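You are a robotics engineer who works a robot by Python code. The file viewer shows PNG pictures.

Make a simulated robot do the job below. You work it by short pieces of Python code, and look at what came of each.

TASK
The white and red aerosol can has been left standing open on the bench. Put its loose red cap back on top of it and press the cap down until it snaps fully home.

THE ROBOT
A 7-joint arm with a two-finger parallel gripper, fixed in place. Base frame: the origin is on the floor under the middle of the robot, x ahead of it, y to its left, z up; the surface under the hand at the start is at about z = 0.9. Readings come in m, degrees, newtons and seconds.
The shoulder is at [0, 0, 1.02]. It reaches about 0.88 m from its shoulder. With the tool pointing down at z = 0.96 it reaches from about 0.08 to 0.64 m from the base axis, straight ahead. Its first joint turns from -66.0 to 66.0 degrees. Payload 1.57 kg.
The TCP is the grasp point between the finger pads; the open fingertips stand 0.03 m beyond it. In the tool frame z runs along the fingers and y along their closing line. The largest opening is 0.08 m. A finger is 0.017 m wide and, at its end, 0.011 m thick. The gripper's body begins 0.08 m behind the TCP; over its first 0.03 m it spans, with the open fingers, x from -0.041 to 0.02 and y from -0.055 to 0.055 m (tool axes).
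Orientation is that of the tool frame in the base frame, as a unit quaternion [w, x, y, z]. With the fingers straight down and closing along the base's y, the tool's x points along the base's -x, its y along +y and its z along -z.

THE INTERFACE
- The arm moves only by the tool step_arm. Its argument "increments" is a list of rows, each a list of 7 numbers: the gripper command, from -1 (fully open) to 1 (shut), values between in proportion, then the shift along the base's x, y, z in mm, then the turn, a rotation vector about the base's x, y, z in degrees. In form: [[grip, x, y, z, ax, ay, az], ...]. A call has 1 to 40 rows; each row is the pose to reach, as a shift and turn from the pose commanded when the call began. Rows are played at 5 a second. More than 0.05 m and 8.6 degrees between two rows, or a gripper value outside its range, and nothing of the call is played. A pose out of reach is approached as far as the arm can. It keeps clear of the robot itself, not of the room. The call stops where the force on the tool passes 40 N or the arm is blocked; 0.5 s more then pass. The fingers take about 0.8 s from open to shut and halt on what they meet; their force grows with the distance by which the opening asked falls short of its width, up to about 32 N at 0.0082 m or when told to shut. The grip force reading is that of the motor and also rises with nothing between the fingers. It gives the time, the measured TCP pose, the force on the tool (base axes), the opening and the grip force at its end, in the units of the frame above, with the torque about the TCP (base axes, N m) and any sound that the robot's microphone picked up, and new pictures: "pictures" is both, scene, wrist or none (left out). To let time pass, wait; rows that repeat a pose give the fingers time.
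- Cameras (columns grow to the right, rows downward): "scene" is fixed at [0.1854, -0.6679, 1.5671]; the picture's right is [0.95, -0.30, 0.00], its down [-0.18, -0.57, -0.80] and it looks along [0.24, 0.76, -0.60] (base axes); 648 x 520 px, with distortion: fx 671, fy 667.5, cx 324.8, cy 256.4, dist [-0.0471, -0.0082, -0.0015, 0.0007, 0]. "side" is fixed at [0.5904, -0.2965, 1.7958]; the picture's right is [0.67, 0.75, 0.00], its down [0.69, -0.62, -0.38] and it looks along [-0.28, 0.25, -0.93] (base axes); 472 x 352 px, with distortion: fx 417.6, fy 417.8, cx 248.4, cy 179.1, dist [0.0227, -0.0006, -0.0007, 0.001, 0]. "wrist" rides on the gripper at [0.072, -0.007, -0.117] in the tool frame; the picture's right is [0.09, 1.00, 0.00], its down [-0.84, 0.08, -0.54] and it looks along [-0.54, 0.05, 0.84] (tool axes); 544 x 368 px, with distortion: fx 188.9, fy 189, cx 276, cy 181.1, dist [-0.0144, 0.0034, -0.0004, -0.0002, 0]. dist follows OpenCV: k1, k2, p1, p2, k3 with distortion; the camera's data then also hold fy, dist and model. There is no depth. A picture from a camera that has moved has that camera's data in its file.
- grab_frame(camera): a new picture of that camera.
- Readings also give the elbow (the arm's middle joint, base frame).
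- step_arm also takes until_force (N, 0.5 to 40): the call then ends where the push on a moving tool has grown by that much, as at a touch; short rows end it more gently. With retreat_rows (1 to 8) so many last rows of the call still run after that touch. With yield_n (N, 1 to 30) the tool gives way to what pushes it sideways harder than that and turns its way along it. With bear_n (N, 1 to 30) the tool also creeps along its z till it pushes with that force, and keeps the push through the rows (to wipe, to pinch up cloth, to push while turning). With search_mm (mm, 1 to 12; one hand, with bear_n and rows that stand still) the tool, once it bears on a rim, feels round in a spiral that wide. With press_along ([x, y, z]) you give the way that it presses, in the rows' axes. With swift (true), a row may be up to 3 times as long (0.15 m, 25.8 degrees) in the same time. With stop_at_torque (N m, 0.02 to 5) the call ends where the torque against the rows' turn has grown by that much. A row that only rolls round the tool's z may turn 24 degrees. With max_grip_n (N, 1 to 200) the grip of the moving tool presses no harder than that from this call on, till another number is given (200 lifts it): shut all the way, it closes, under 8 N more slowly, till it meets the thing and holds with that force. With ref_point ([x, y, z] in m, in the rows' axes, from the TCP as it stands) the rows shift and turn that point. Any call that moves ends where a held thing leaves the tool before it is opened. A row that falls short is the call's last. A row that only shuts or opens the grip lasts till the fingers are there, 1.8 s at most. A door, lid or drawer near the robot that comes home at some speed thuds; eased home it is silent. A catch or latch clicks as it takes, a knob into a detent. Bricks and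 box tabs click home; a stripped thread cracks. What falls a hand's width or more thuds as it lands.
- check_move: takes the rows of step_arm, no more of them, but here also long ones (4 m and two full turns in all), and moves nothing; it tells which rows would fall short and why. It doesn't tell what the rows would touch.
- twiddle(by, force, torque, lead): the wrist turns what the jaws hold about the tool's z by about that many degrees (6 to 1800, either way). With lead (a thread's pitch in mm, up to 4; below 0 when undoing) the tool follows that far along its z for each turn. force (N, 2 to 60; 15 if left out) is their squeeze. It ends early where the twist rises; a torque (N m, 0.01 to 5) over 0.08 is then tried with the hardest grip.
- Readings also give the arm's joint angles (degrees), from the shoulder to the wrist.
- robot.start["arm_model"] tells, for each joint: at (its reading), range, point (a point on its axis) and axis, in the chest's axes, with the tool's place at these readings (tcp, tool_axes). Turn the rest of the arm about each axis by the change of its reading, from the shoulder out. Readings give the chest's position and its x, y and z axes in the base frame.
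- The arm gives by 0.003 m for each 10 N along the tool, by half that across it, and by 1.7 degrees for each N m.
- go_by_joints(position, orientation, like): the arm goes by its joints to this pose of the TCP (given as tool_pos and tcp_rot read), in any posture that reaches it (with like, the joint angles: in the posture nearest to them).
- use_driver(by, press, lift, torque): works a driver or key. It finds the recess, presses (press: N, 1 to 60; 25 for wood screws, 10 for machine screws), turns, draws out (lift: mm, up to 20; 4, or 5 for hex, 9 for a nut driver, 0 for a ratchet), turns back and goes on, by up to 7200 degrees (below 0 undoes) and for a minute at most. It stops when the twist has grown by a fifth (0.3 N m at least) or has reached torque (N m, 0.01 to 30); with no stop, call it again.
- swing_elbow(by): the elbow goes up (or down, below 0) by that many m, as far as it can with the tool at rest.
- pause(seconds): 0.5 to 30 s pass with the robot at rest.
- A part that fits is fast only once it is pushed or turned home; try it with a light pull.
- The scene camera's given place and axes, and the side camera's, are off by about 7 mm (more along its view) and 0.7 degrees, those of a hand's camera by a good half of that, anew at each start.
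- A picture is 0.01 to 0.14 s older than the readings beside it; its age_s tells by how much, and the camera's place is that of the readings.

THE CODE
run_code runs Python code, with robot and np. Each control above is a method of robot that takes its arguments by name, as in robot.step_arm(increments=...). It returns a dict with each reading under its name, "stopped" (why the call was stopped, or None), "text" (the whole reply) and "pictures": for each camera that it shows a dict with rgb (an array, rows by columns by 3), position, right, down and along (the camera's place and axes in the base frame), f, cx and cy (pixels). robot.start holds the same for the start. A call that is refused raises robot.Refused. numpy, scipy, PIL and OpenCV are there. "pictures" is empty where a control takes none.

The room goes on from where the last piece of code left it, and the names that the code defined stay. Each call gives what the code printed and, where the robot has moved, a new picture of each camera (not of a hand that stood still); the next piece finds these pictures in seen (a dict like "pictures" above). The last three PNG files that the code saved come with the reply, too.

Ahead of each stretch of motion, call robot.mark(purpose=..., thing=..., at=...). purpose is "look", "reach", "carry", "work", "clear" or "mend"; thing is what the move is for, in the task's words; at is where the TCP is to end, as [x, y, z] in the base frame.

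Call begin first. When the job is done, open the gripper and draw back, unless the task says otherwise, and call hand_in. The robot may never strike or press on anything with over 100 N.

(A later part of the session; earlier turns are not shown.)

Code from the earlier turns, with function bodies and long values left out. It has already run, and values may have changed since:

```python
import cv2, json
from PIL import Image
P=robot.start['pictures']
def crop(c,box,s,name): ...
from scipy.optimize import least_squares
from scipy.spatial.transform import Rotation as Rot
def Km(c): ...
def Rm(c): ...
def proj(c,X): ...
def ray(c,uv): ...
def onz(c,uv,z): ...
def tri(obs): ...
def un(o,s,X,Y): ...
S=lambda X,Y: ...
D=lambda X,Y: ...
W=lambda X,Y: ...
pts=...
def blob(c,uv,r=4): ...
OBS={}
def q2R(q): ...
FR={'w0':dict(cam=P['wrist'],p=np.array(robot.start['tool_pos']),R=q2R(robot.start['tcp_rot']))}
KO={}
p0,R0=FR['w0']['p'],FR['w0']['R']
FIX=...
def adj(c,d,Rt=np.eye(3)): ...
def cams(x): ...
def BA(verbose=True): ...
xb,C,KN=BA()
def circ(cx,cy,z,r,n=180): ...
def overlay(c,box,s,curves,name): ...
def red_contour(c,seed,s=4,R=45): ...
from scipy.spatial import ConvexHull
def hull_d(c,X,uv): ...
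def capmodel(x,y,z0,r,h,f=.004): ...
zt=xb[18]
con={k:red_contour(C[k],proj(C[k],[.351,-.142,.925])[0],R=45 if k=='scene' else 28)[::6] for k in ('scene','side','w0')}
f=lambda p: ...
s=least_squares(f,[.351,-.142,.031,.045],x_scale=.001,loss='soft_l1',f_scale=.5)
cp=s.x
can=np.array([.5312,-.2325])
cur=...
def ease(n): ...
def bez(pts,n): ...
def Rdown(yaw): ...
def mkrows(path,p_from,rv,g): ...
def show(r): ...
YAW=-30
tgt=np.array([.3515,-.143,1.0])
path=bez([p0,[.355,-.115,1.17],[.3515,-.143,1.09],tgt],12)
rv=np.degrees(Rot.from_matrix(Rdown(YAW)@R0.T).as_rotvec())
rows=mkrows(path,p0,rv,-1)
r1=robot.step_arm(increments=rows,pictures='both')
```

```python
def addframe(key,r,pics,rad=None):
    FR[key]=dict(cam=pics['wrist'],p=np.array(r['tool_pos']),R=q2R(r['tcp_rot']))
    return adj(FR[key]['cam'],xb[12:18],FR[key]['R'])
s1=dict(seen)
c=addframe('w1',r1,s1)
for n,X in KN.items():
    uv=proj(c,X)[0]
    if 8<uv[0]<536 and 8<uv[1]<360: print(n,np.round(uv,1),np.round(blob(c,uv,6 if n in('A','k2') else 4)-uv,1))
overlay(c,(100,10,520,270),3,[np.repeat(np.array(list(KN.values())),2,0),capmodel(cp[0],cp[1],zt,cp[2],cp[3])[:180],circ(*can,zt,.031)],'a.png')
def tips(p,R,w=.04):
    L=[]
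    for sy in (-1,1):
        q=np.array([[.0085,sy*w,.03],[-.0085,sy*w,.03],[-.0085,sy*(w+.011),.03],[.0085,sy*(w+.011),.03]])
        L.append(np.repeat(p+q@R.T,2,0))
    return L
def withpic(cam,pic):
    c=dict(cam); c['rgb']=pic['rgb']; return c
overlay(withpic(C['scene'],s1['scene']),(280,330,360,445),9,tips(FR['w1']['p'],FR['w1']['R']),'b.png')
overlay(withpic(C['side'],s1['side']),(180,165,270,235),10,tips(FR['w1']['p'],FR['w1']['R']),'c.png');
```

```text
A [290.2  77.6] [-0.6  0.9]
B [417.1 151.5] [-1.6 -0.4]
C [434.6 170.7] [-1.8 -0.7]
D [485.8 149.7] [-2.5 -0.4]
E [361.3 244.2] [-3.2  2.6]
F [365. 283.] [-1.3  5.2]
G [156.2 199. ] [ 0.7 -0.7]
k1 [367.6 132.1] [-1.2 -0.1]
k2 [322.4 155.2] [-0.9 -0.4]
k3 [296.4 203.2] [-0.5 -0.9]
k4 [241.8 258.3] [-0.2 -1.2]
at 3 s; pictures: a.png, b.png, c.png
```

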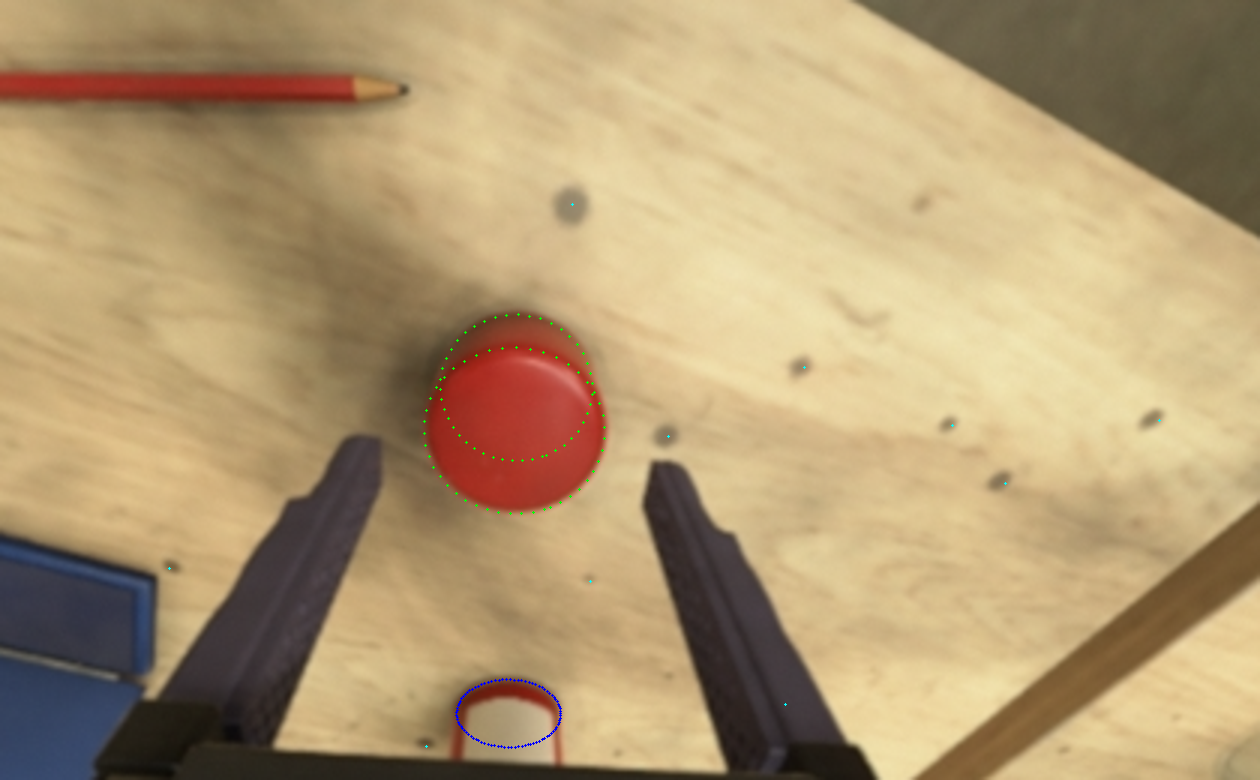

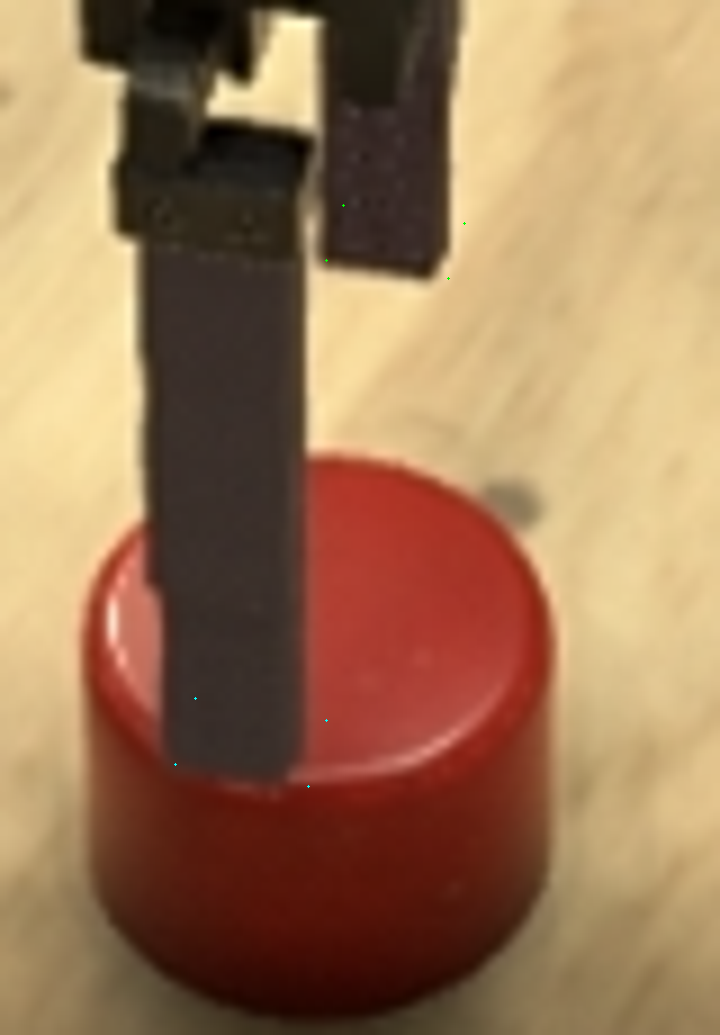

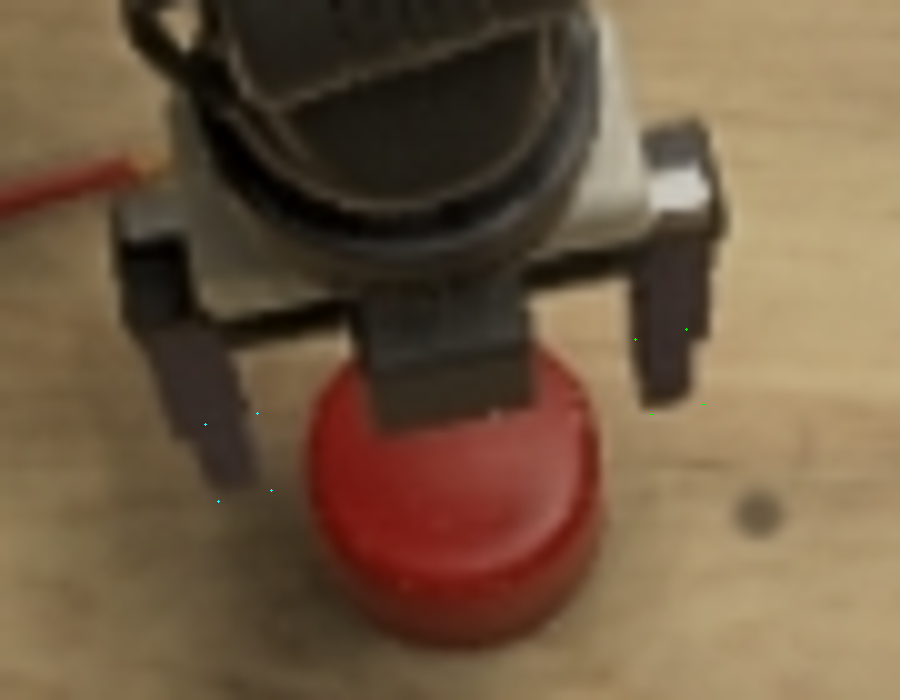

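```python
for k,f in FR.items():
    print(k,f['p'],f['R'].T@(f['cam']['position']-f['p']), np.round(Rm(f['cam'])@f['R'],4).tolist())
for n in ('A','B','C','D','G','k1','k2','k3','k4'):
    uv=proj(c,KN[n])[0]; KO[(n,'w1')]=blob(c,uv,{'A':8,'k2':6,'k3':3,'k4':3}.get(n,5))
# fingertip observations in tool coordinates: (frame, view, point, uv, sigma)
FT=[('w0','scene',[0,.04,.03],un((255,110),12,307,355),.5),('w0','scene',[0,-.051,.03],un((255,110),12,557,768),.5),
('w0','side',[-.0085,.04,.03],un((260,70),12,725,364),.8),('w0','side',[-.0085,-.051,.03],un((260,70),12,243,742),.8),
('w0','w0',[.0085,-.04,.03],un((185,140),8,331,125),.8),('w0','w0',[.0085,.04,.03],un((185,140),8,1060,185),.8),
('w1','scene',[0,.04,.03],un((280,330),9,376,271),.5),('w1','scene',[0,-.051,.03],un((280,330),9,226,777),.5),
('w1','side',[-.0085,.0455,.03],un((180,165),10,667,406),.5),('w1','side',[-.0085,-.0455,.03],un((180,165),10,235,488),.5)]
def BA(verbose=True):
    names=sorted({n for n,v in KO}); fk=list(FR); nf=len(fk); nk=len(names)
    init=[]
    for n in names:
        v=[v for (m,v) in KO if m==n][0]
        c=P[v] if v in P else FR[v]['cam']
        init+=list(onz(c,KO[(n,v)],.9)[:2])
    x0=np.r_[np.zeros(18),.9,.9,init,np.zeros(6*nf)]
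    def getC(x):
        C={'scene':adj(P['scene'],x[0:6]),'side':adj(P['side'],x[6:12])}; T={}
        e=x[20+2*nk:].reshape(-1,6)
        for i,k in enumerate(fk):
            f=FR[k]; R=Rot.from_rotvec(e[i,3:]).as_matrix()@f['R']; p=f['p']+e[i,:3]; T[k]=(p,R)
            c=dict(f['cam']); c['position']=p+R@(HP+x[12:15])
            c['right'],c['down'],c['along']=HM@Rot.from_rotvec(x[15:18]).as_matrix().T@R.T
            C[k]=c
        return C,T,e
    def res(x):
        C,T,e=getC(x); r=[]
        for (n,v),uv in KO.items():
            i=names.index(n); X=[x[20+2*i],x[21+2*i],x[19] if n in('H','I') else x[18]]
            r+=list((proj(C[v],X)[0]-uv)/.25)
        for k,v,X,uv,s in FT: r+=list((proj(C[v],T[k][0]+T[k][1]@X)[0]-uv)/s)
        sg=np.r_[[.006]*3,[np.radians(.6)]*3]
        r+=list(x[:6]/sg)+list(x[6:12]/sg)+list(x[12:18]/(sg*.7))
        r+=list((e/np.r_[[.001]*3,[.003]*3]).ravel())
        return np.array(r)
    s=least_squares(res,x0,x_scale=.01,loss='soft_l1',f_scale=2)
    x=s.x; sd=np.sqrt(np.diag(np.linalg.inv(s.jac.T@s.jac)))
    C,T,e=getC(x)
    KN={n:np.array([x[20+2*i],x[21+2*i],x[19] if n in('H','I') else x[18]]) for i,n in enumerate(names)}
    if verbose:
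        for i,n in enumerate(('scene','side','wrist')): print(n,np.round(x[6*i:6*i+3]*1e3,1),np.round(np.degrees(x[6*i+3:6*i+6]),2))
        for i,k in enumerate(fk): print(k,'tcp',np.round(T[k][0],4),'err',np.round(e[i,:3]*1e3,1),np.round(np.degrees(e[i,3:]),2),'z axis',np.round(T[k][1][:,2],4))
        print('z',x[18:20],sd[18:20],'sd xy',sd[20:24],'cost',s.cost)
        r=res(x); print('rms knots px',np.sqrt(np.mean(r[:2*len(KO)]**2))*.25)
        for j,k in enumerate(KO):
            if np.abs(r[2*j:2*j+2]).max()>2: print('  big',k,np.round(r[2*j:2*j+2]*.25,2))
        for k,v,X,uv,s_ in FT: print('  tip',k,v,np.round(proj(C[v],T[k][0]+T[k][1]@X)[0]-uv,2))
    return x,C,T,KN
HP=np.array([.072,-.007,-.117]); HM=Rm(P['wrist'])@np.diag([-1.,1,-1])
xb,C,T,KN=BA(); zt=xb[18]
con={k:red_contour(C[k],proj(C[k],[.351,-.142,.925])[0],R=45 if k in('scene','w1') else 28)[::6] for k in ('scene','side','w0','w1')}
f=lambda p:np.concatenate([hull_d(C[k],capmodel(p[0],p[1],zt,p[2],p[3]),con[k]) for k in con])
s=least_squares(f,[.351,-.142,.031,.045],x_scale=.001,loss='soft_l1',f_scale=.5); print('cap',s.x,np.std(f(s.x))); cp=s.x
print('noz',tri([(C[k],u) for k,u in zip(('scene','side','w0'),pts['noz'])]))
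print('cap rel tcp',cp[:2]-T['w1'][0][:2])
```

```text
w0 [0.3709 0.0194 1.2224] [ 0.07116486 -0.0043     -0.11764256] [[0.0932, 0.9956, -0.0009], [-0.8372, 0.0779, -0.5413], [-0.5389, 0.0512, 0.8408]]
w1 [ 0.3535 -0.1415  1.0003] [ 0.0722501  -0.00591952 -0.11597389] [[0.0896, 0.996, -0.0015], [-0.8368, 0.0744, -0.5425], [-0.5402, 0.0499, 0.8401]]
scene [ 6.1  1.5 -4.8] [ 0.42 -0.55 -0.6 ]
side [ 1.5  3.8 -2. ] [ 0.43 -0.12  0.42]
wrist [11.4  2.5 -4.7] [-0.34 -0.09 -0.1 ]
w0 tcp [0.3713 0.0195 1.2224] err [ 0.4  0.1 -0. ] [0.   0.02 0.1 ] z axis [ 1.7e-03  1.0e-04 -1.0e+00]
w1 tcp [ 0.3528 -0.1417  1.0005] err [-0.7 -0.2  0.2] [-0.01 -0.05 -0.11] z axis [-0.0049  0.0013 -1.    ]
z [0.90015942 0.89944487] [0.00120018 0.00173263] sd xy [0.00091766 0.00092348 0.00102926 0.00108602] cost 12.007639266649822
rms knots px 0.06502849565515184
  tip w0 scene [-0.27 -0.38]
  tip w0 scene [-0.13 -0.02]
  tip w0 side [-0.38  0.1 ]
  tip w0 side [0.35 0.03]
  tip w0 w0 [ 0.64 -0.01]
  tip w0 w0 [-0.9  -0.07]
  tip w1 scene [0.07 0.14]
  tip w1 scene [0.02 0.07]
  tip w1 side [ 0.15 -0.11]
  tip w1 side [0.09 0.07]
cap [ 0.35298521 -0.14253178  0.03074412  0.04615605] 0.5046523086445215
noz (array([ 0.53266927, -0.23186313,  1.05923302]), [array([-0.4,  0.3]), array([0.3, 0. ]), array([-0.3,  0.1])])
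cap rel tcp [ 0.00014178 -0.00082224]
at 3 s; pictures: none, as the robot has not moved
```

```python
robot.mark(purpose='reach',thing='red cap',at=[.353,-.1425,.942])
d=np.array([.0003,-.0008,-.0585])
rows=[[-1,*map(float,d*1e3*e),0,0,0] for e in ease(5)]
rows+=[[1,*map(float,d*1e3),0,0,0]]
r2=robot.step_arm(increments=rows,pictures='both'); show(r2)
```

```text
t: 5.5
tool_pos: [0.3535, -0.1428, 0.9411]
tcp_rot: [0.0, 0.26, 0.966, 0.001]
force: [0.3, -0.6, 0.1]
torque: [-0.03, 0.0, -0.02]
gripper_width: 0.0645
grip_force: 31.8
joint angles: [22.0, 9.0, 23.4, 101.6, 0.1, 46.1, 8.0]
elbow: [0.1394, -0.0578, 1.3424]
joints allow a turn about the tool's z of: [160.0, -180.0]
chest position: [0.0001, 0.001, 1.0202]
chest axes: [[1.0, 0.0, 0.0], [0.0, 1.0, 0.0], [0.0, 0.0, 1.0]]
at 6 s; pictures: scene, wrist, side
```

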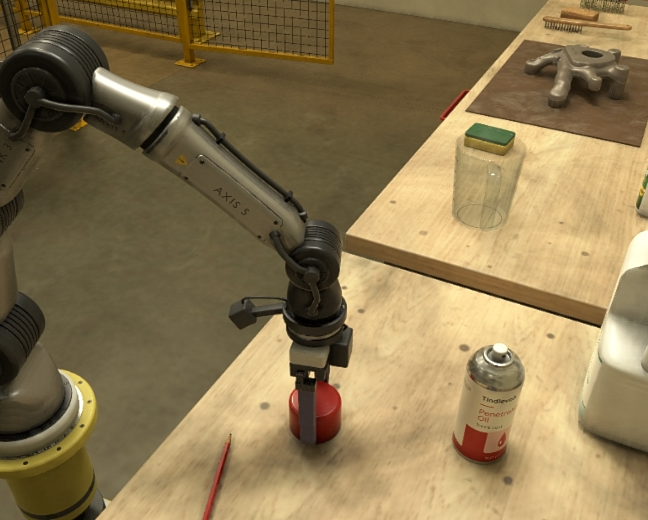

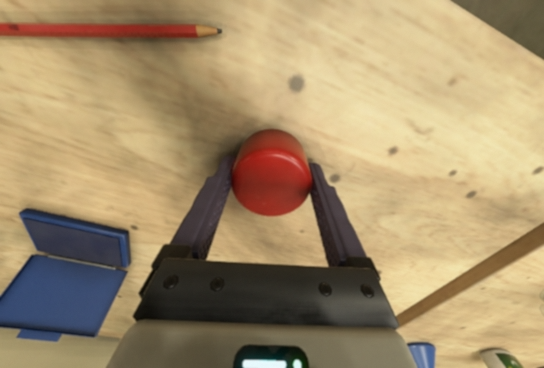

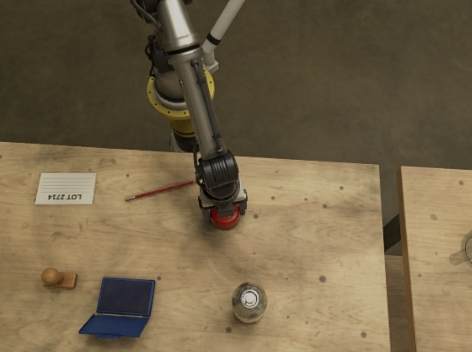

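```python
s2=dict(seen)
def wcam(r,pic):
    p=np.array(r['tool_pos']);R=q2R(r['tcp_rot']);c=dict(pic)
    c['position']=p+R@(HP+xb[12:15]); c['right'],c['down'],c['along']=HM@Rot.from_rotvec(xb[15:18]).as_matrix().T@R.T
    return c
FR['w2']=dict(cam=s2['wrist'],p=np.array(r2['tool_pos']),R=q2R(r2['tcp_rot']))
c=wcam(r2,s2['wrist'])
for n in ('A','B','C','D','G','k1','k2'):
    uv=proj(c,KN[n])[0]
    if uv[0]<535:
        KO[(n,'w2')]=blob(c,uv,{'A':10,'k2':6,'G':4}.get(n,6)); print(n,uv,KO[(n,'w2')]-uv)
xb,C,T,KN=BA(); zt=xb[18]
sc2=withpic(C['scene'],s2['scene'])
cur=[capmodel(cp[0],cp[1],zt,.032,cp[3])[:180]]
overlay(C['w2'],(200,110,345,235),8,cur+tips(*T['w2'],.03225),'a.png')
overlay(sc2,(275,360,355,455),10,cur+tips(*T['w2'],.03225),'b.png')
crop(s2['scene'],(440,330,540,475),8,'c.png')
```

```text
A [294.88772059  82.55283875] [0.74610624 1.06293997]
B [453.33525318 172.16377966] [-1.06841111  0.54458357]
C [472.11802622 193.90369073] [-1.36359342  0.3316411 ]
G [132.75880133 228.38181838] [ 0.99327636 -1.20394386]
k1 [393.14954431 149.94086366] [-0.49282325  0.49250377]
k2 [334.66219329 177.7655655 ] [-0.26229852  0.09342585]
scene [ 5.8  0.8 -4.6] [ 0.42 -0.57 -0.62]
side [ 1.4  3.4 -1.3] [ 0.44 -0.16  0.39]
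wrist [11.6  2.4 -4.8] [-0.33 -0.13 -0.15]
w0 tcp [0.3716 0.0196 1.2222] err [ 0.7  0.2 -0.2] [0.04 0.04 0.05] z axis [ 1.3e-03  6.0e-04 -1.0e+00]
w1 tcp [ 0.3531 -0.1417  1.    ] err [-0.4 -0.2 -0.3] [ 0.02 -0.04 -0.17] z axis [-0.0052  0.0019 -1.    ]
w2 tcp [ 0.353  -0.1429  0.9418] err [-0.5 -0.1  0.7] [-0.08 -0.02  0.13] z axis [ 1.e-03  6.e-04 -1.e+00]
z [0.89949388 0.89876241] [0.00099952 0.00158733] sd xy [0.00074963 0.0007774  0.00092846 0.00096214] cost 13.759552502650086
rms knots px 0.06568440521911309
  tip w0 scene [-0.27 -0.39]
  tip w0 scene [-0.2  -0.03]
  tip w0 side [-0.4   0.15]
  tip w0 side [0.36 0.02]
  tip w0 w0 [ 0.7  -0.02]
  tip w0 w0 [-0.99 -0.01]
  tip w1 scene [0.09 0.18]
  tip w1 scene [0.01 0.03]
  tip w1 side [ 0.12 -0.08]
  tip w1 side [0.1  0.06]
at 6 s; pictures: a.png, b.png, c.png
```

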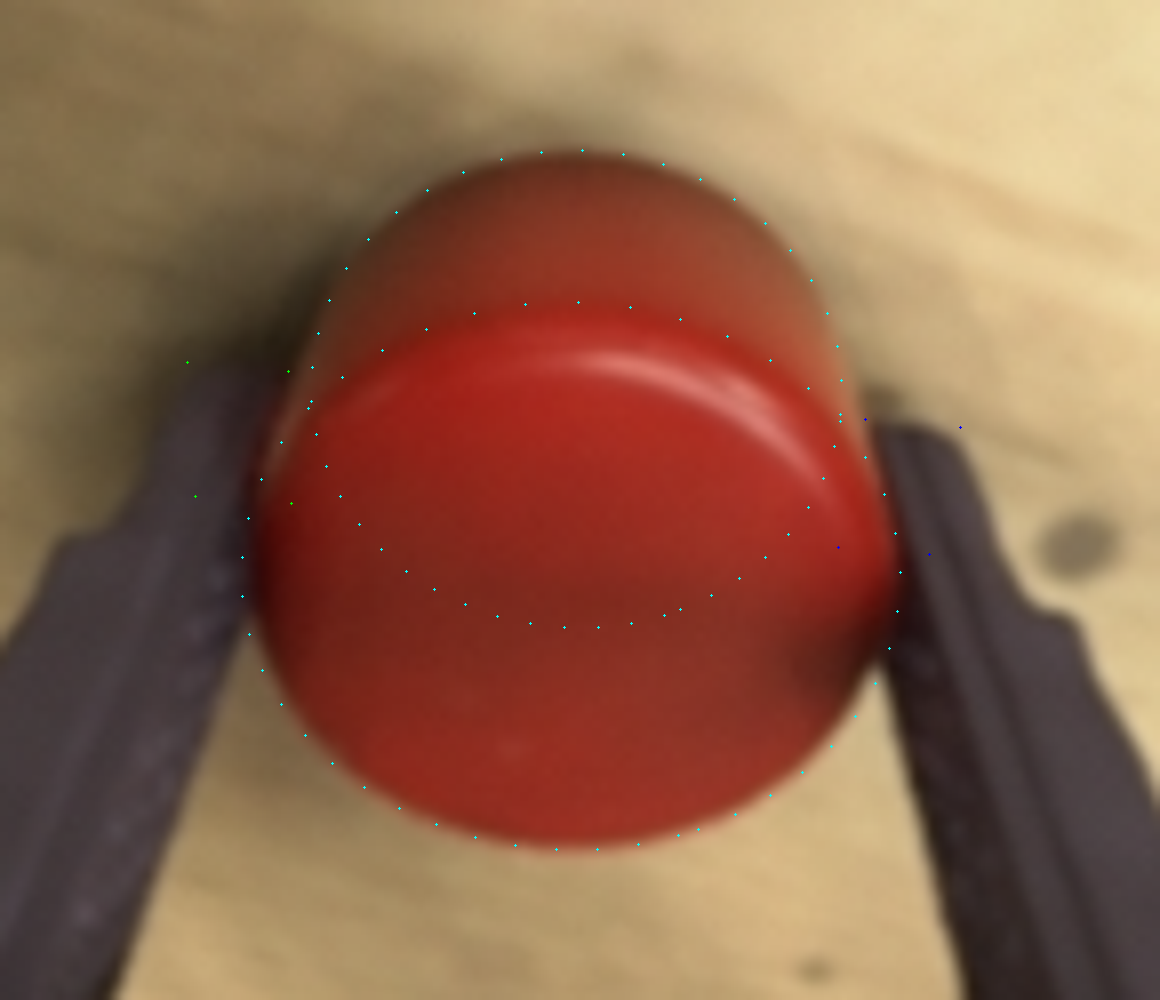

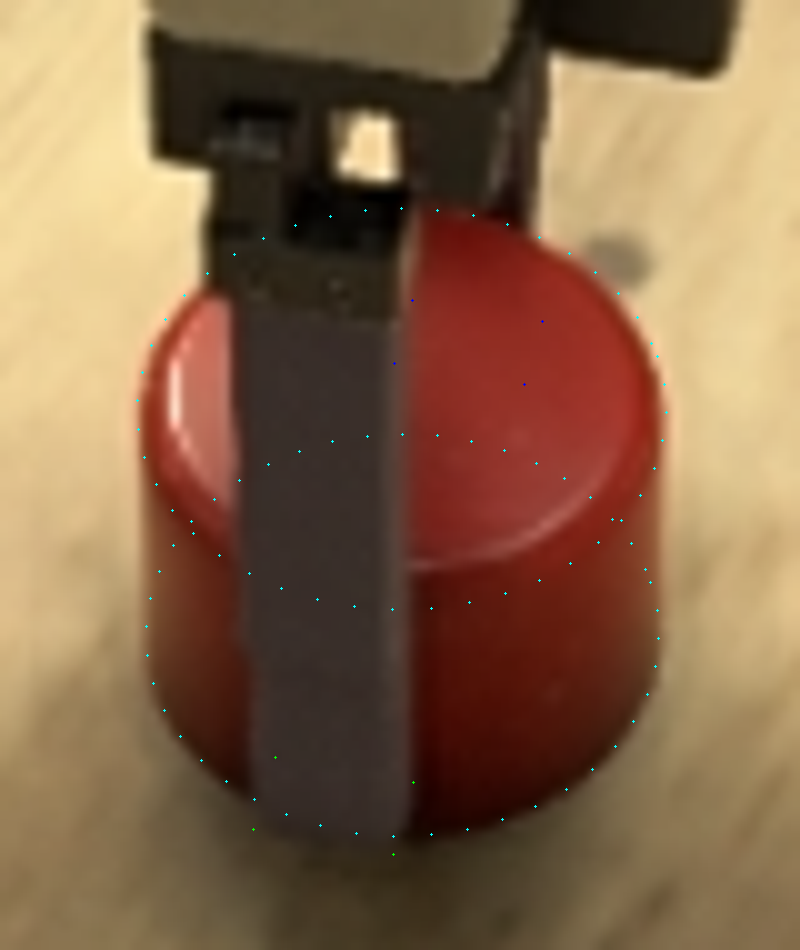

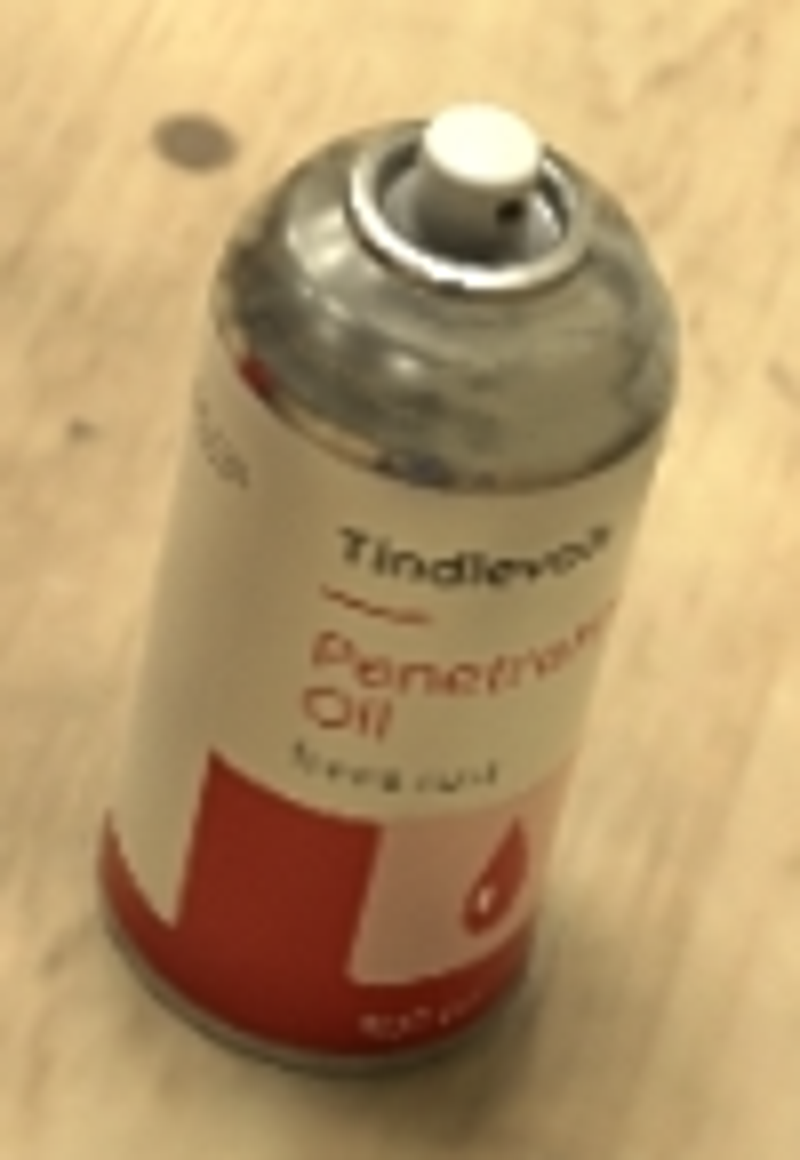

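```python
from scipy.ndimage import map_coordinates
print('noz',tri([(C[k],u) for k,u in zip(('scene','side','w0'),pts['noz'])]))
# ring and nozzle centres read off the enlarged pictures
print('noz2',tri([(C['scene'],un((440,330),8,482,148)),(C['side'],D(357,706))]))
print('ring',tri([(C['scene'],un((440,330),8,467,200)),(C['side'],D(360,711))]))
can=np.array([.5328,-.2322])
cur=[circ(*can,zt+.002,.032),circ(*can,zt+.127,.032),circ(*can,zt+.149,.0145),circ(*can,zt+.159,.007)]
overlay(sc2,(440,330,540,475),8,cur,'a.png')
overlay(withpic(C['side'],s2['side']),(222,272,278,332),16,cur,'b.png')
pc=np.array(r2['tool_pos'])
for z in (1.08,1.10,1.11,1.12,1.13,1.15):
    d=np.r_[can,z]-pc
    print(z,robot.check_move(increments=[[1,0,0,150,0,0,0],[1,*map(float,d*1e3),0,0,0]])['text'])
```

```text
noz (array([ 0.53312202, -0.23204775,  1.05887042]), [array([-0.4,  0.3]), array([0.3, 0.1]), array([-0.3,  0.1])])
noz2 (array([ 0.53305068, -0.23239379,  1.05914015]), [array([-0.2, -0.1]), array([-0. ,  0.1])])
ring (array([ 0.53357642, -0.23155543,  1.04823932]), [array([0.1, 0. ]), array([ 0., -0.])])
1.08 every row is in reach
1.1 every row is in reach
1.11 every row is in reach
1.12 every row is in reach
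1.13 would fall short: row 2 (row 2: joint 6 at its end (1 is at the shoulder); short by 0.006 m and 0.0 degrees; no clear posture reaches the last pose from here; it does with the tool turned by [-8.0, -13.0, 0.0] degrees about the base axes)
1.15 would fall short: row 2 (row 2: joint 6 at its end (1 is at the shoulder); short by 0.016 m and 0.0 degrees; no clear posture reaches the last pose from here; it does with the tool turned by [8.0, -29.0, 0.0] degrees about the base axes)
at 6 s; pictures: scene, wrist, side, a.png, b.png
```

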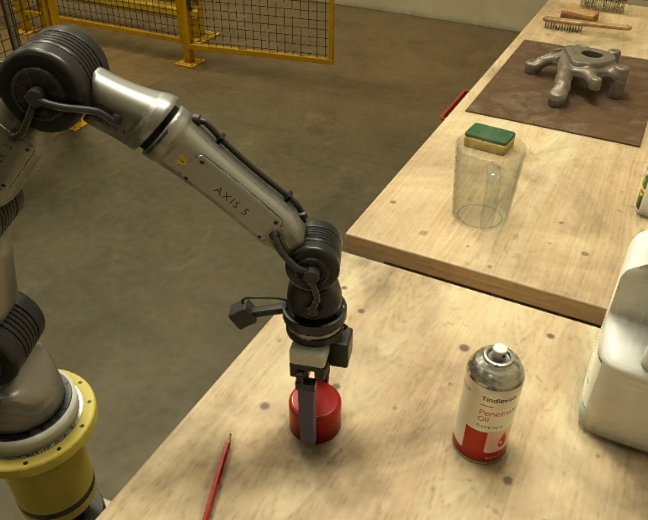

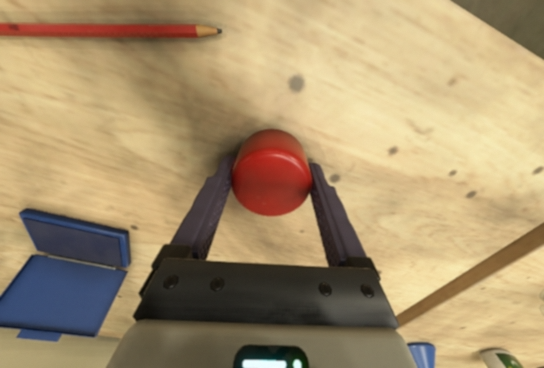

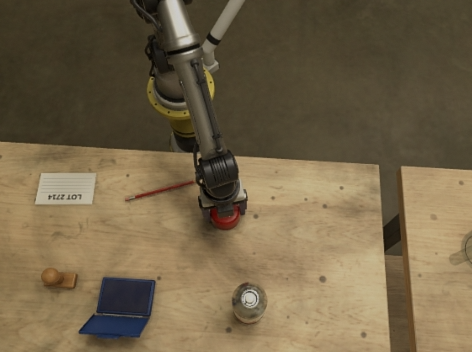

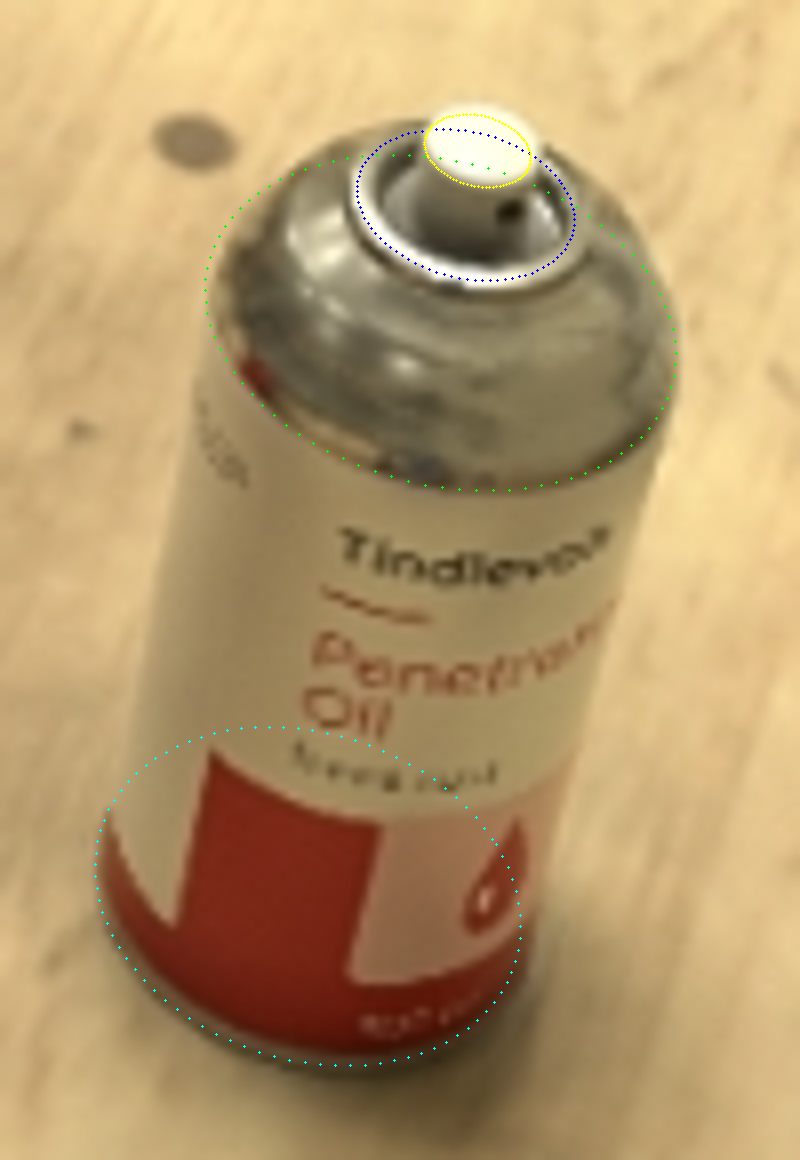

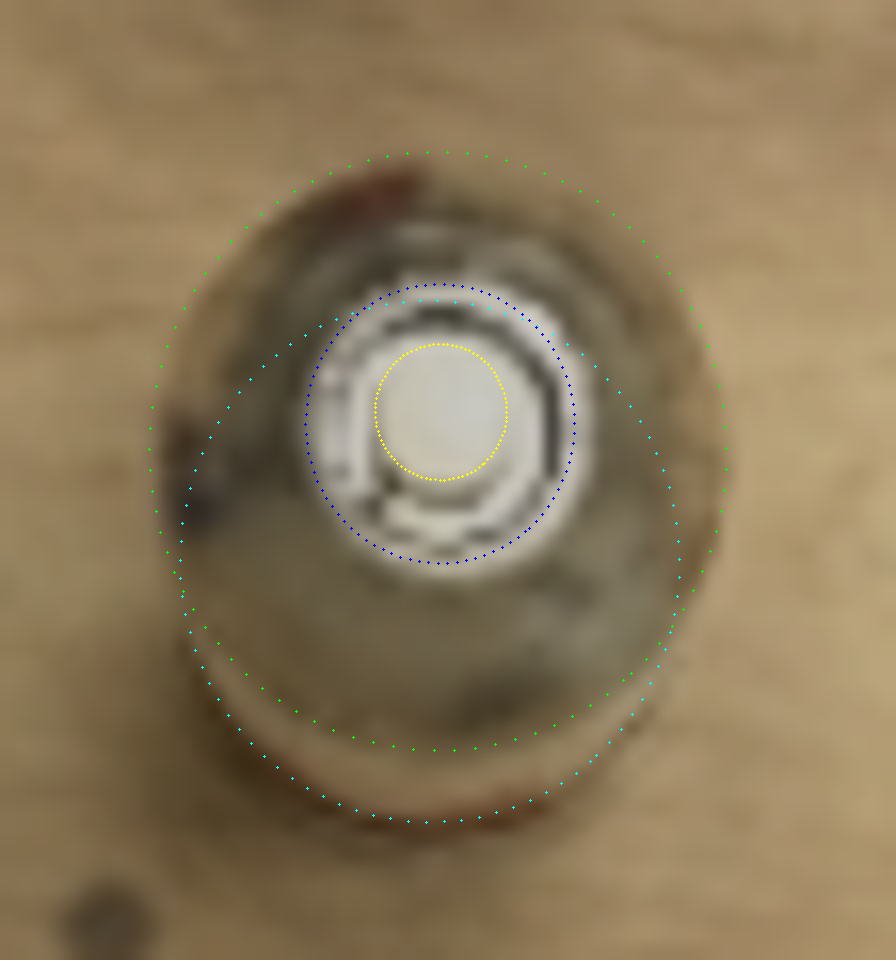

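```python
can=np.array([.5335,-.2321])
a=np.array([.353,-.1426,.9418]); b=np.r_[can,1.114]
path=bez([a,a+[0,0,.14],[.405,-.168,1.155],b],13)
for p in path: print(np.round(p,4),'gap to can axis',round(np.linalg.norm(p[:2]-can),3),'cap rim z',round(p[2]-.0423,4))
rows=mkrows(path,a,[0,0,0],1)
ck=robot.check_move(increments=rows)['text']; print(ck)
if 'every row' in ck:
    robot.mark(purpose='carry',thing='red cap',at=[.5335,-.2321,1.07])
    r3=robot.step_arm(increments=rows,pictures='both'); show(r3)
```

```text
[ 0.353  -0.1426  0.9479] gap to can axis 0.201 cap rim z 0.9056
[ 0.3535 -0.1429  0.9652] gap to can axis 0.201 cap rim z 0.9229
[ 0.3555 -0.1438  0.9913] gap to can axis 0.199 cap rim z 0.949
[ 0.3605 -0.1463  1.0227] gap to can axis 0.193 cap rim z 0.9804
[ 0.3701 -0.151   1.0549] gap to can axis 0.182 cap rim z 1.0126
[ 0.3852 -0.1585  1.0837] gap to can axis 0.166 cap rim z 1.0414
[ 0.4063 -0.1689  1.1059] gap to can axis 0.142 cap rim z 1.0636
[ 0.4322 -0.1817  1.1196] gap to can axis 0.113 cap rim z 1.0773
[ 0.4607 -0.1959  1.1251] gap to can axis 0.081 cap rim z 1.0828
[ 0.4886 -0.2097  1.1241] gap to can axis 0.05 cap rim z 1.0818
[ 0.5122 -0.2215  1.1199] gap to can axis 0.024 cap rim z 1.0776
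[ 0.5279 -0.2293  1.1157] gap to can axis 0.006 cap rim z 1.0734
[ 0.5335 -0.2321  1.114 ] gap to can axis 0.0 cap rim z 1.0717
every row is in reach
t: 8.6
tool_pos: [0.5329, -0.2321, 1.1123]
tcp_rot: [-0.001, 0.26, 0.966, 0.0]
force: [0.2, -0.9, 1.0]
torque: [-0.02, -0.01, -0.02]
gripper_width: 0.0645
grip_force: 31.5
joint angles: [23.5, 56.2, -7.5, 24.6, 0.1, 106.7, 6.5]
elbow: [0.2878, -0.1233, 1.2213]
joints allow a turn about the tool's z of: [160.0, -170.0]
chest position: [0.0001, 0.001, 1.0202]
chest axes: [[1.0, 0.0, 0.0], [0.0, 1.0, 0.0], [0.0, 0.0, 1.0]]
at 9 s; pictures: scene, wrist, side
```

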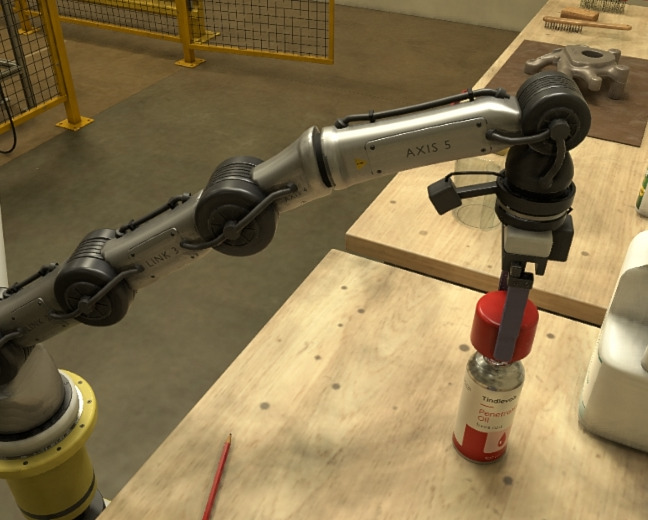

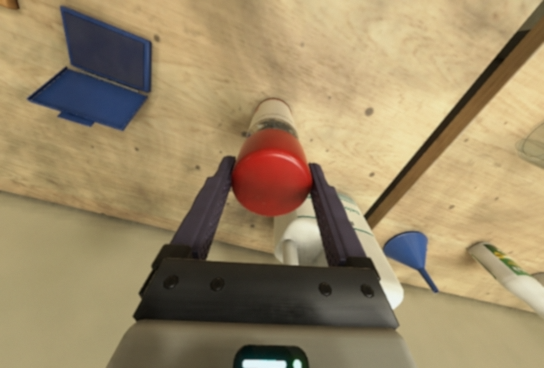

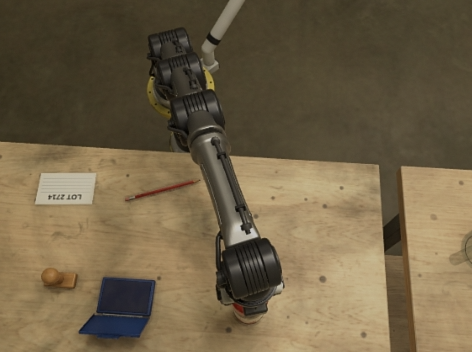

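```python
s3=dict(seen)
FR['w3']=dict(cam=s3['wrist'],p=np.array(r3['tool_pos']),R=q2R(r3['tcp_rot']))
c=wcam(r3,s3['wrist'])
for n in KN:
    uv=proj(c,KN[n])[0]
    if 10<uv[0]<535 and 10<uv[1]<350:
        b_=blob(c,uv,6 if n in 'E' else 4); print(n,np.round(uv,1),np.round(b_-uv,1))
        if n in ('E','F','G','k3','k2','C','B','k1'): KO[(n,'w3')]=b_
xb,C,T,KN=BA(); zt=xb[18]
sc3=withpic(C['scene'],s3['scene'])
nz=tri([(C['scene'],un((440,330),8,482,148)),(C['side'],D(357,706))])[0]; rg=tri([(C['scene'],un((440,330),8,467,200)),(C['side'],D(360,711))])[0]
print(nz,rg)
can=(nz[:2]+rg[:2])/2
p,R=T['w3']
capin=T['w2'][1].T@(np.r_[cp[:2],zt]-T['w2'][0]); print('cap rim centre in tool',capin)
cb=p+R@capin; print('cap rim centre',cb,'can',can)
cur=[capmodel(cb[0],cb[1],cb[2],.032,.046)[:180],circ(*can,zt+.127,.032),circ(*can,zt+.002,.032)]
overlay(sc3,(440,280,560,475),6,cur,'a.png')
overlay(C['w3'],(215,85,330,225),8,cur,'b.png')
crop(s3['wrist'],(235,85,310,155),14,'c.png')
```

```text
E [368.9 110.8] [-0.4  0.4]
F [372.1 174.1] [-0.6  0. ]
G [156.2  37.7] [0.1 0.4]
k3 [301.9  43.4] [-0.2  0.8]
k4 [244.8 133.6] [-1.  0.]
scene [ 6.   0.4 -4.5] [ 0.43 -0.56 -0.62]
side [ 1.8  3.  -1.1] [ 0.46 -0.15  0.39]
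wrist [11.7  2.3 -5. ] [-0.35 -0.12 -0.17]
w0 tcp [0.3717 0.0196 1.2222] err [ 0.8  0.2 -0.2] [0.03 0.04 0.03] z axis [ 1.3e-03  5.0e-04 -1.0e+00]
w1 tcp [ 0.3533 -0.1418  0.9998] err [-0.2 -0.3 -0.5] [ 0.   -0.03 -0.18] z axis [-0.0053  0.0016 -1.    ]
w2 tcp [ 0.3531 -0.1429  0.9416] err [-0.4 -0.1  0.5] [-0.09 -0.01  0.12] z axis [ 8.e-04  3.e-04 -1.e+00]
w3 tcp [ 0.5325 -0.2319  1.1127] err [-0.4  0.2  0.4] [ 0.05 -0.02  0.04] z axis [-0.0015  0.0014 -1.    ]
z [0.89928399 0.89855081] [0.00094376 0.00154005] sd xy [0.00072416 0.0007649  0.00087264 0.00090397] cost 14.459330999405427
rms knots px 0.06560127466399965
  tip w0 scene [-0.25 -0.37]
  tip w0 scene [-0.23 -0.05]
  tip w0 side [-0.4   0.15]
  tip w0 side [ 0.37 -0.01]
  tip w0 w0 [0.75 0.  ]
  tip w0 w0 [-1.02  0.01]
  tip w1 scene [0.1  0.21]
  tip w1 scene [-0.01  0.01]
  tip w1 side [ 0.11 -0.06]
  tip w1 side [0.11 0.05]
[ 0.5332675  -0.23254364  1.05902653] [ 0.53379235 -0.23170144  1.04811945]
cap rim centre in tool [0.00033298 0.00024616 0.04233739]
cap rim centre [ 0.53229981 -0.23148799  1.07034389] can [ 0.53352993 -0.23212254]
at 9 s; pictures: a.png, b.png, c.png
```

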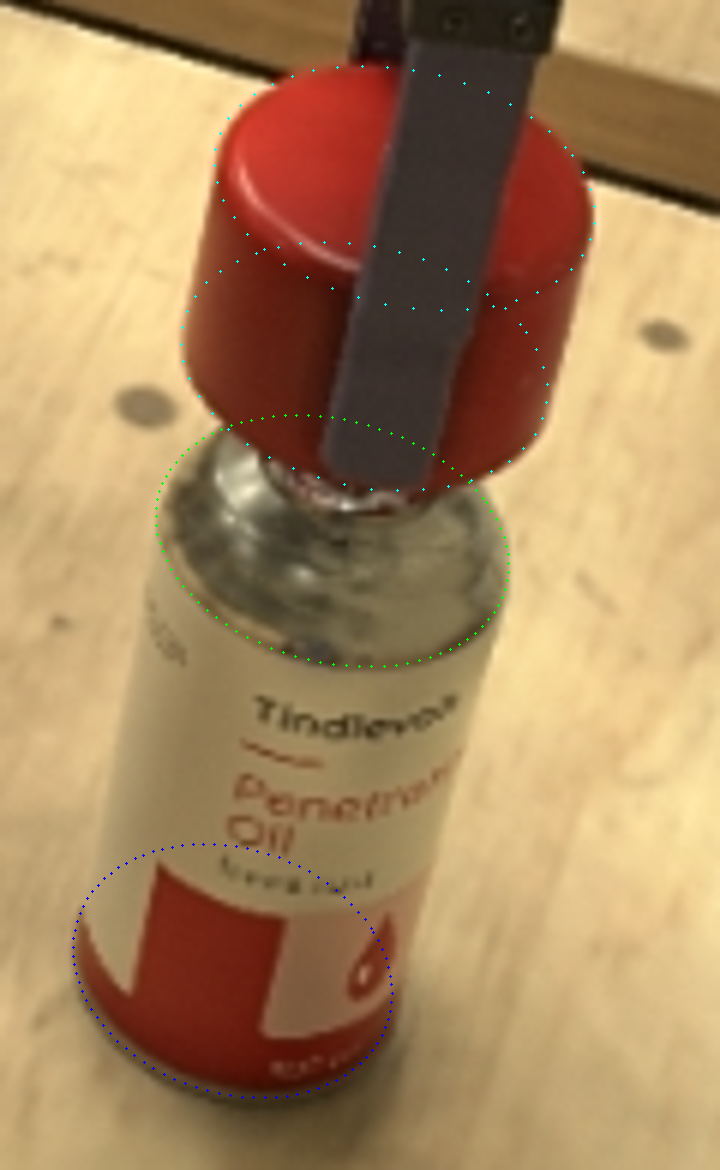

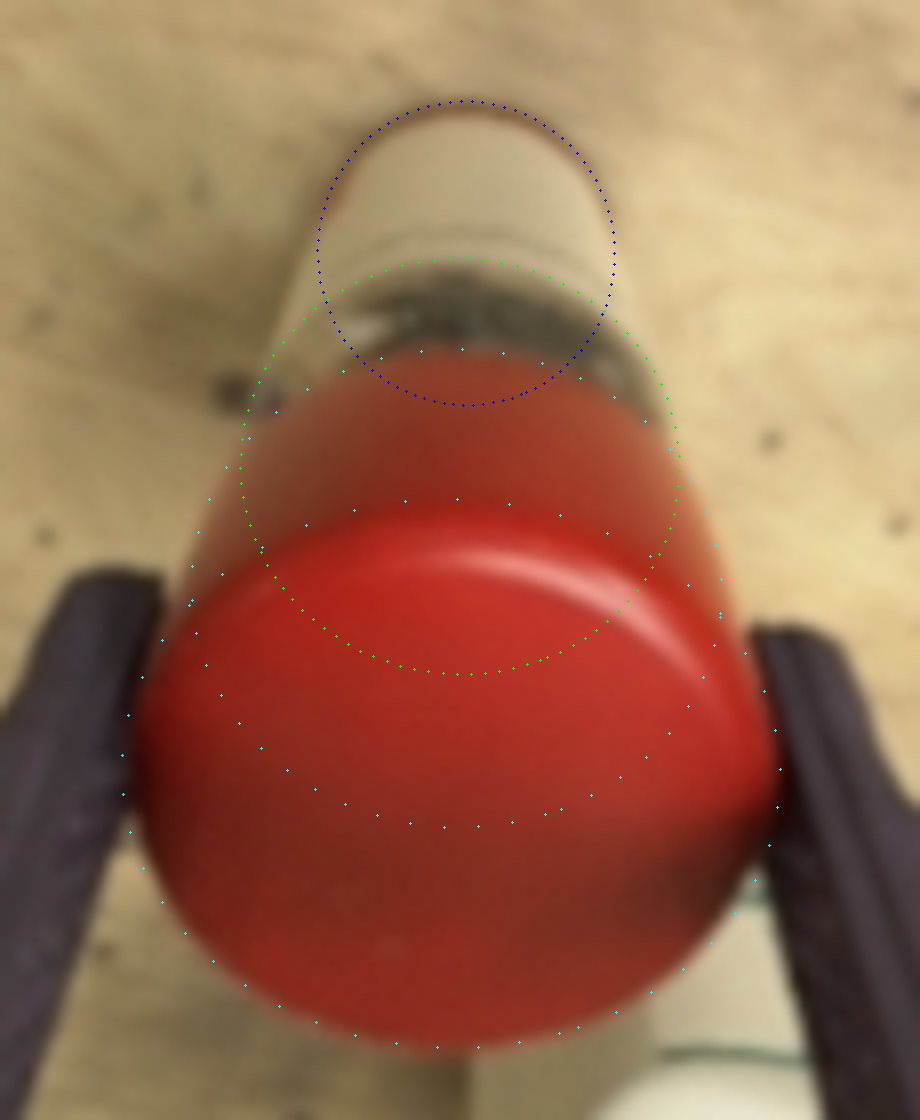

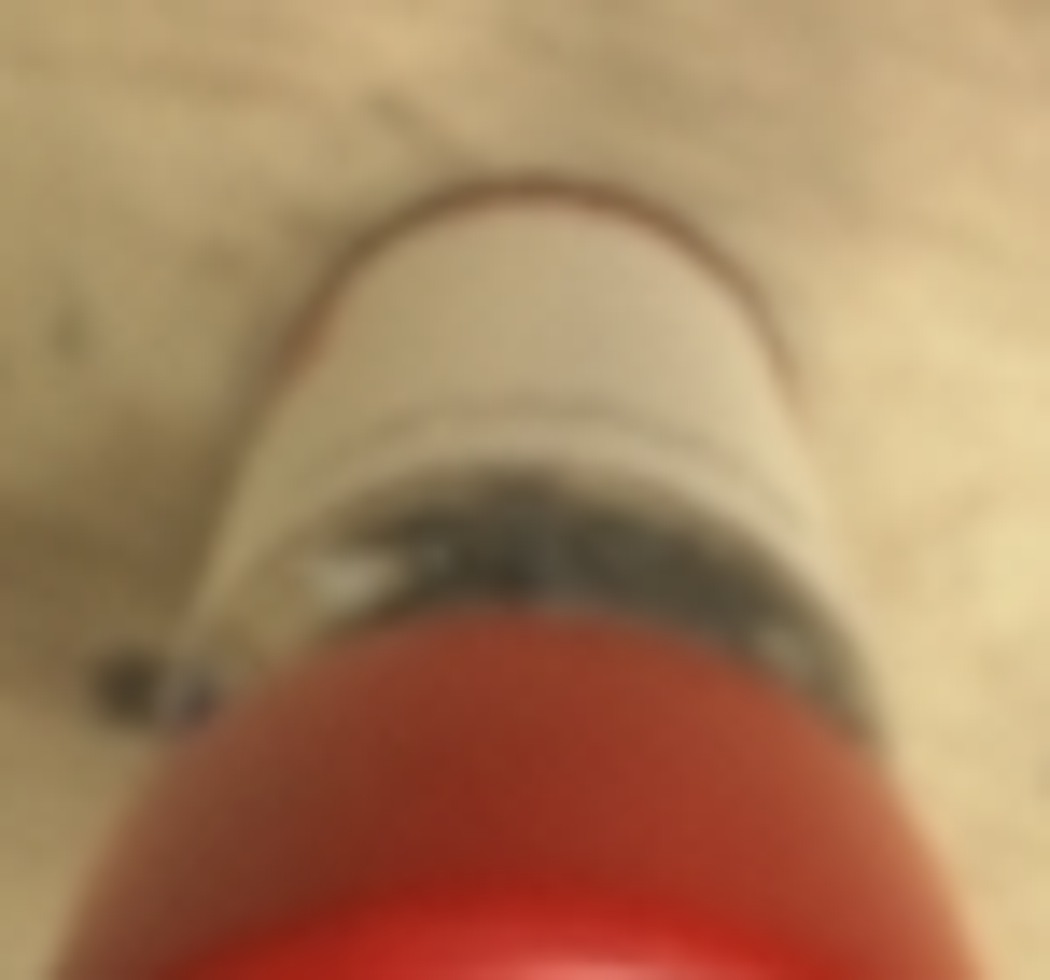

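```python
robot.mark(purpose='carry',thing='red cap',at=[.5335,-.2321,1.07])
zs=[-4,-9,-14,-19,-24,-28,-31.5,-34.5,-36.5,-38,-39.5,-41,-42.5,-44,-45.5,-47,-48.5]
rows=[[1,1.2*min(1,(i+1)/3),-.6*min(1,(i+1)/3),z,0,0,0] for i,z in enumerate(zs)]
r4=robot.step_arm(increments=rows,until_force=4,pictures='both'); show(r4)
s4={k:robot.grab_frame(camera=k)['pictures'][k] for k in ('scene','wrist')}
sc4=withpic(C['scene'],s4['scene'])
crop(s4['scene'],(440,300,560,475),6,'a.png')
crop(s4['wrist'],(215,85,330,225),7,'b.png')
```

```text
t: 12.2
tool_pos: [0.5354, -0.233, 1.0729]
tcp_rot: [0.0, 0.26, 0.966, 0.001]
force: [-0.4, 0.6, 0.6]
torque: [-0.01, -0.01, 0.02]
gripper_width: 0.0645
grip_force: 31.7
joint angles: [23.5, 49.0, -1.4, 38.2, 0.1, 94.1, 6.5]
elbow: [0.2711, -0.1185, 1.2456]
joints allow a turn about the tool's z of: [160.0, -170.0]
chest position: [0.0001, 0.001, 1.0202]
chest axes: [[1.0, 0.0, 0.0], [0.0, 1.0, 0.0], [0.0, 0.0, 1.0]]
stopped in row 15: the force on the tool changed by as much as was asked; the commanded pose now lies on the row's line, as far along as the tool got
at 12 s; pictures: scene, wrist, side, a.png, b.png
```

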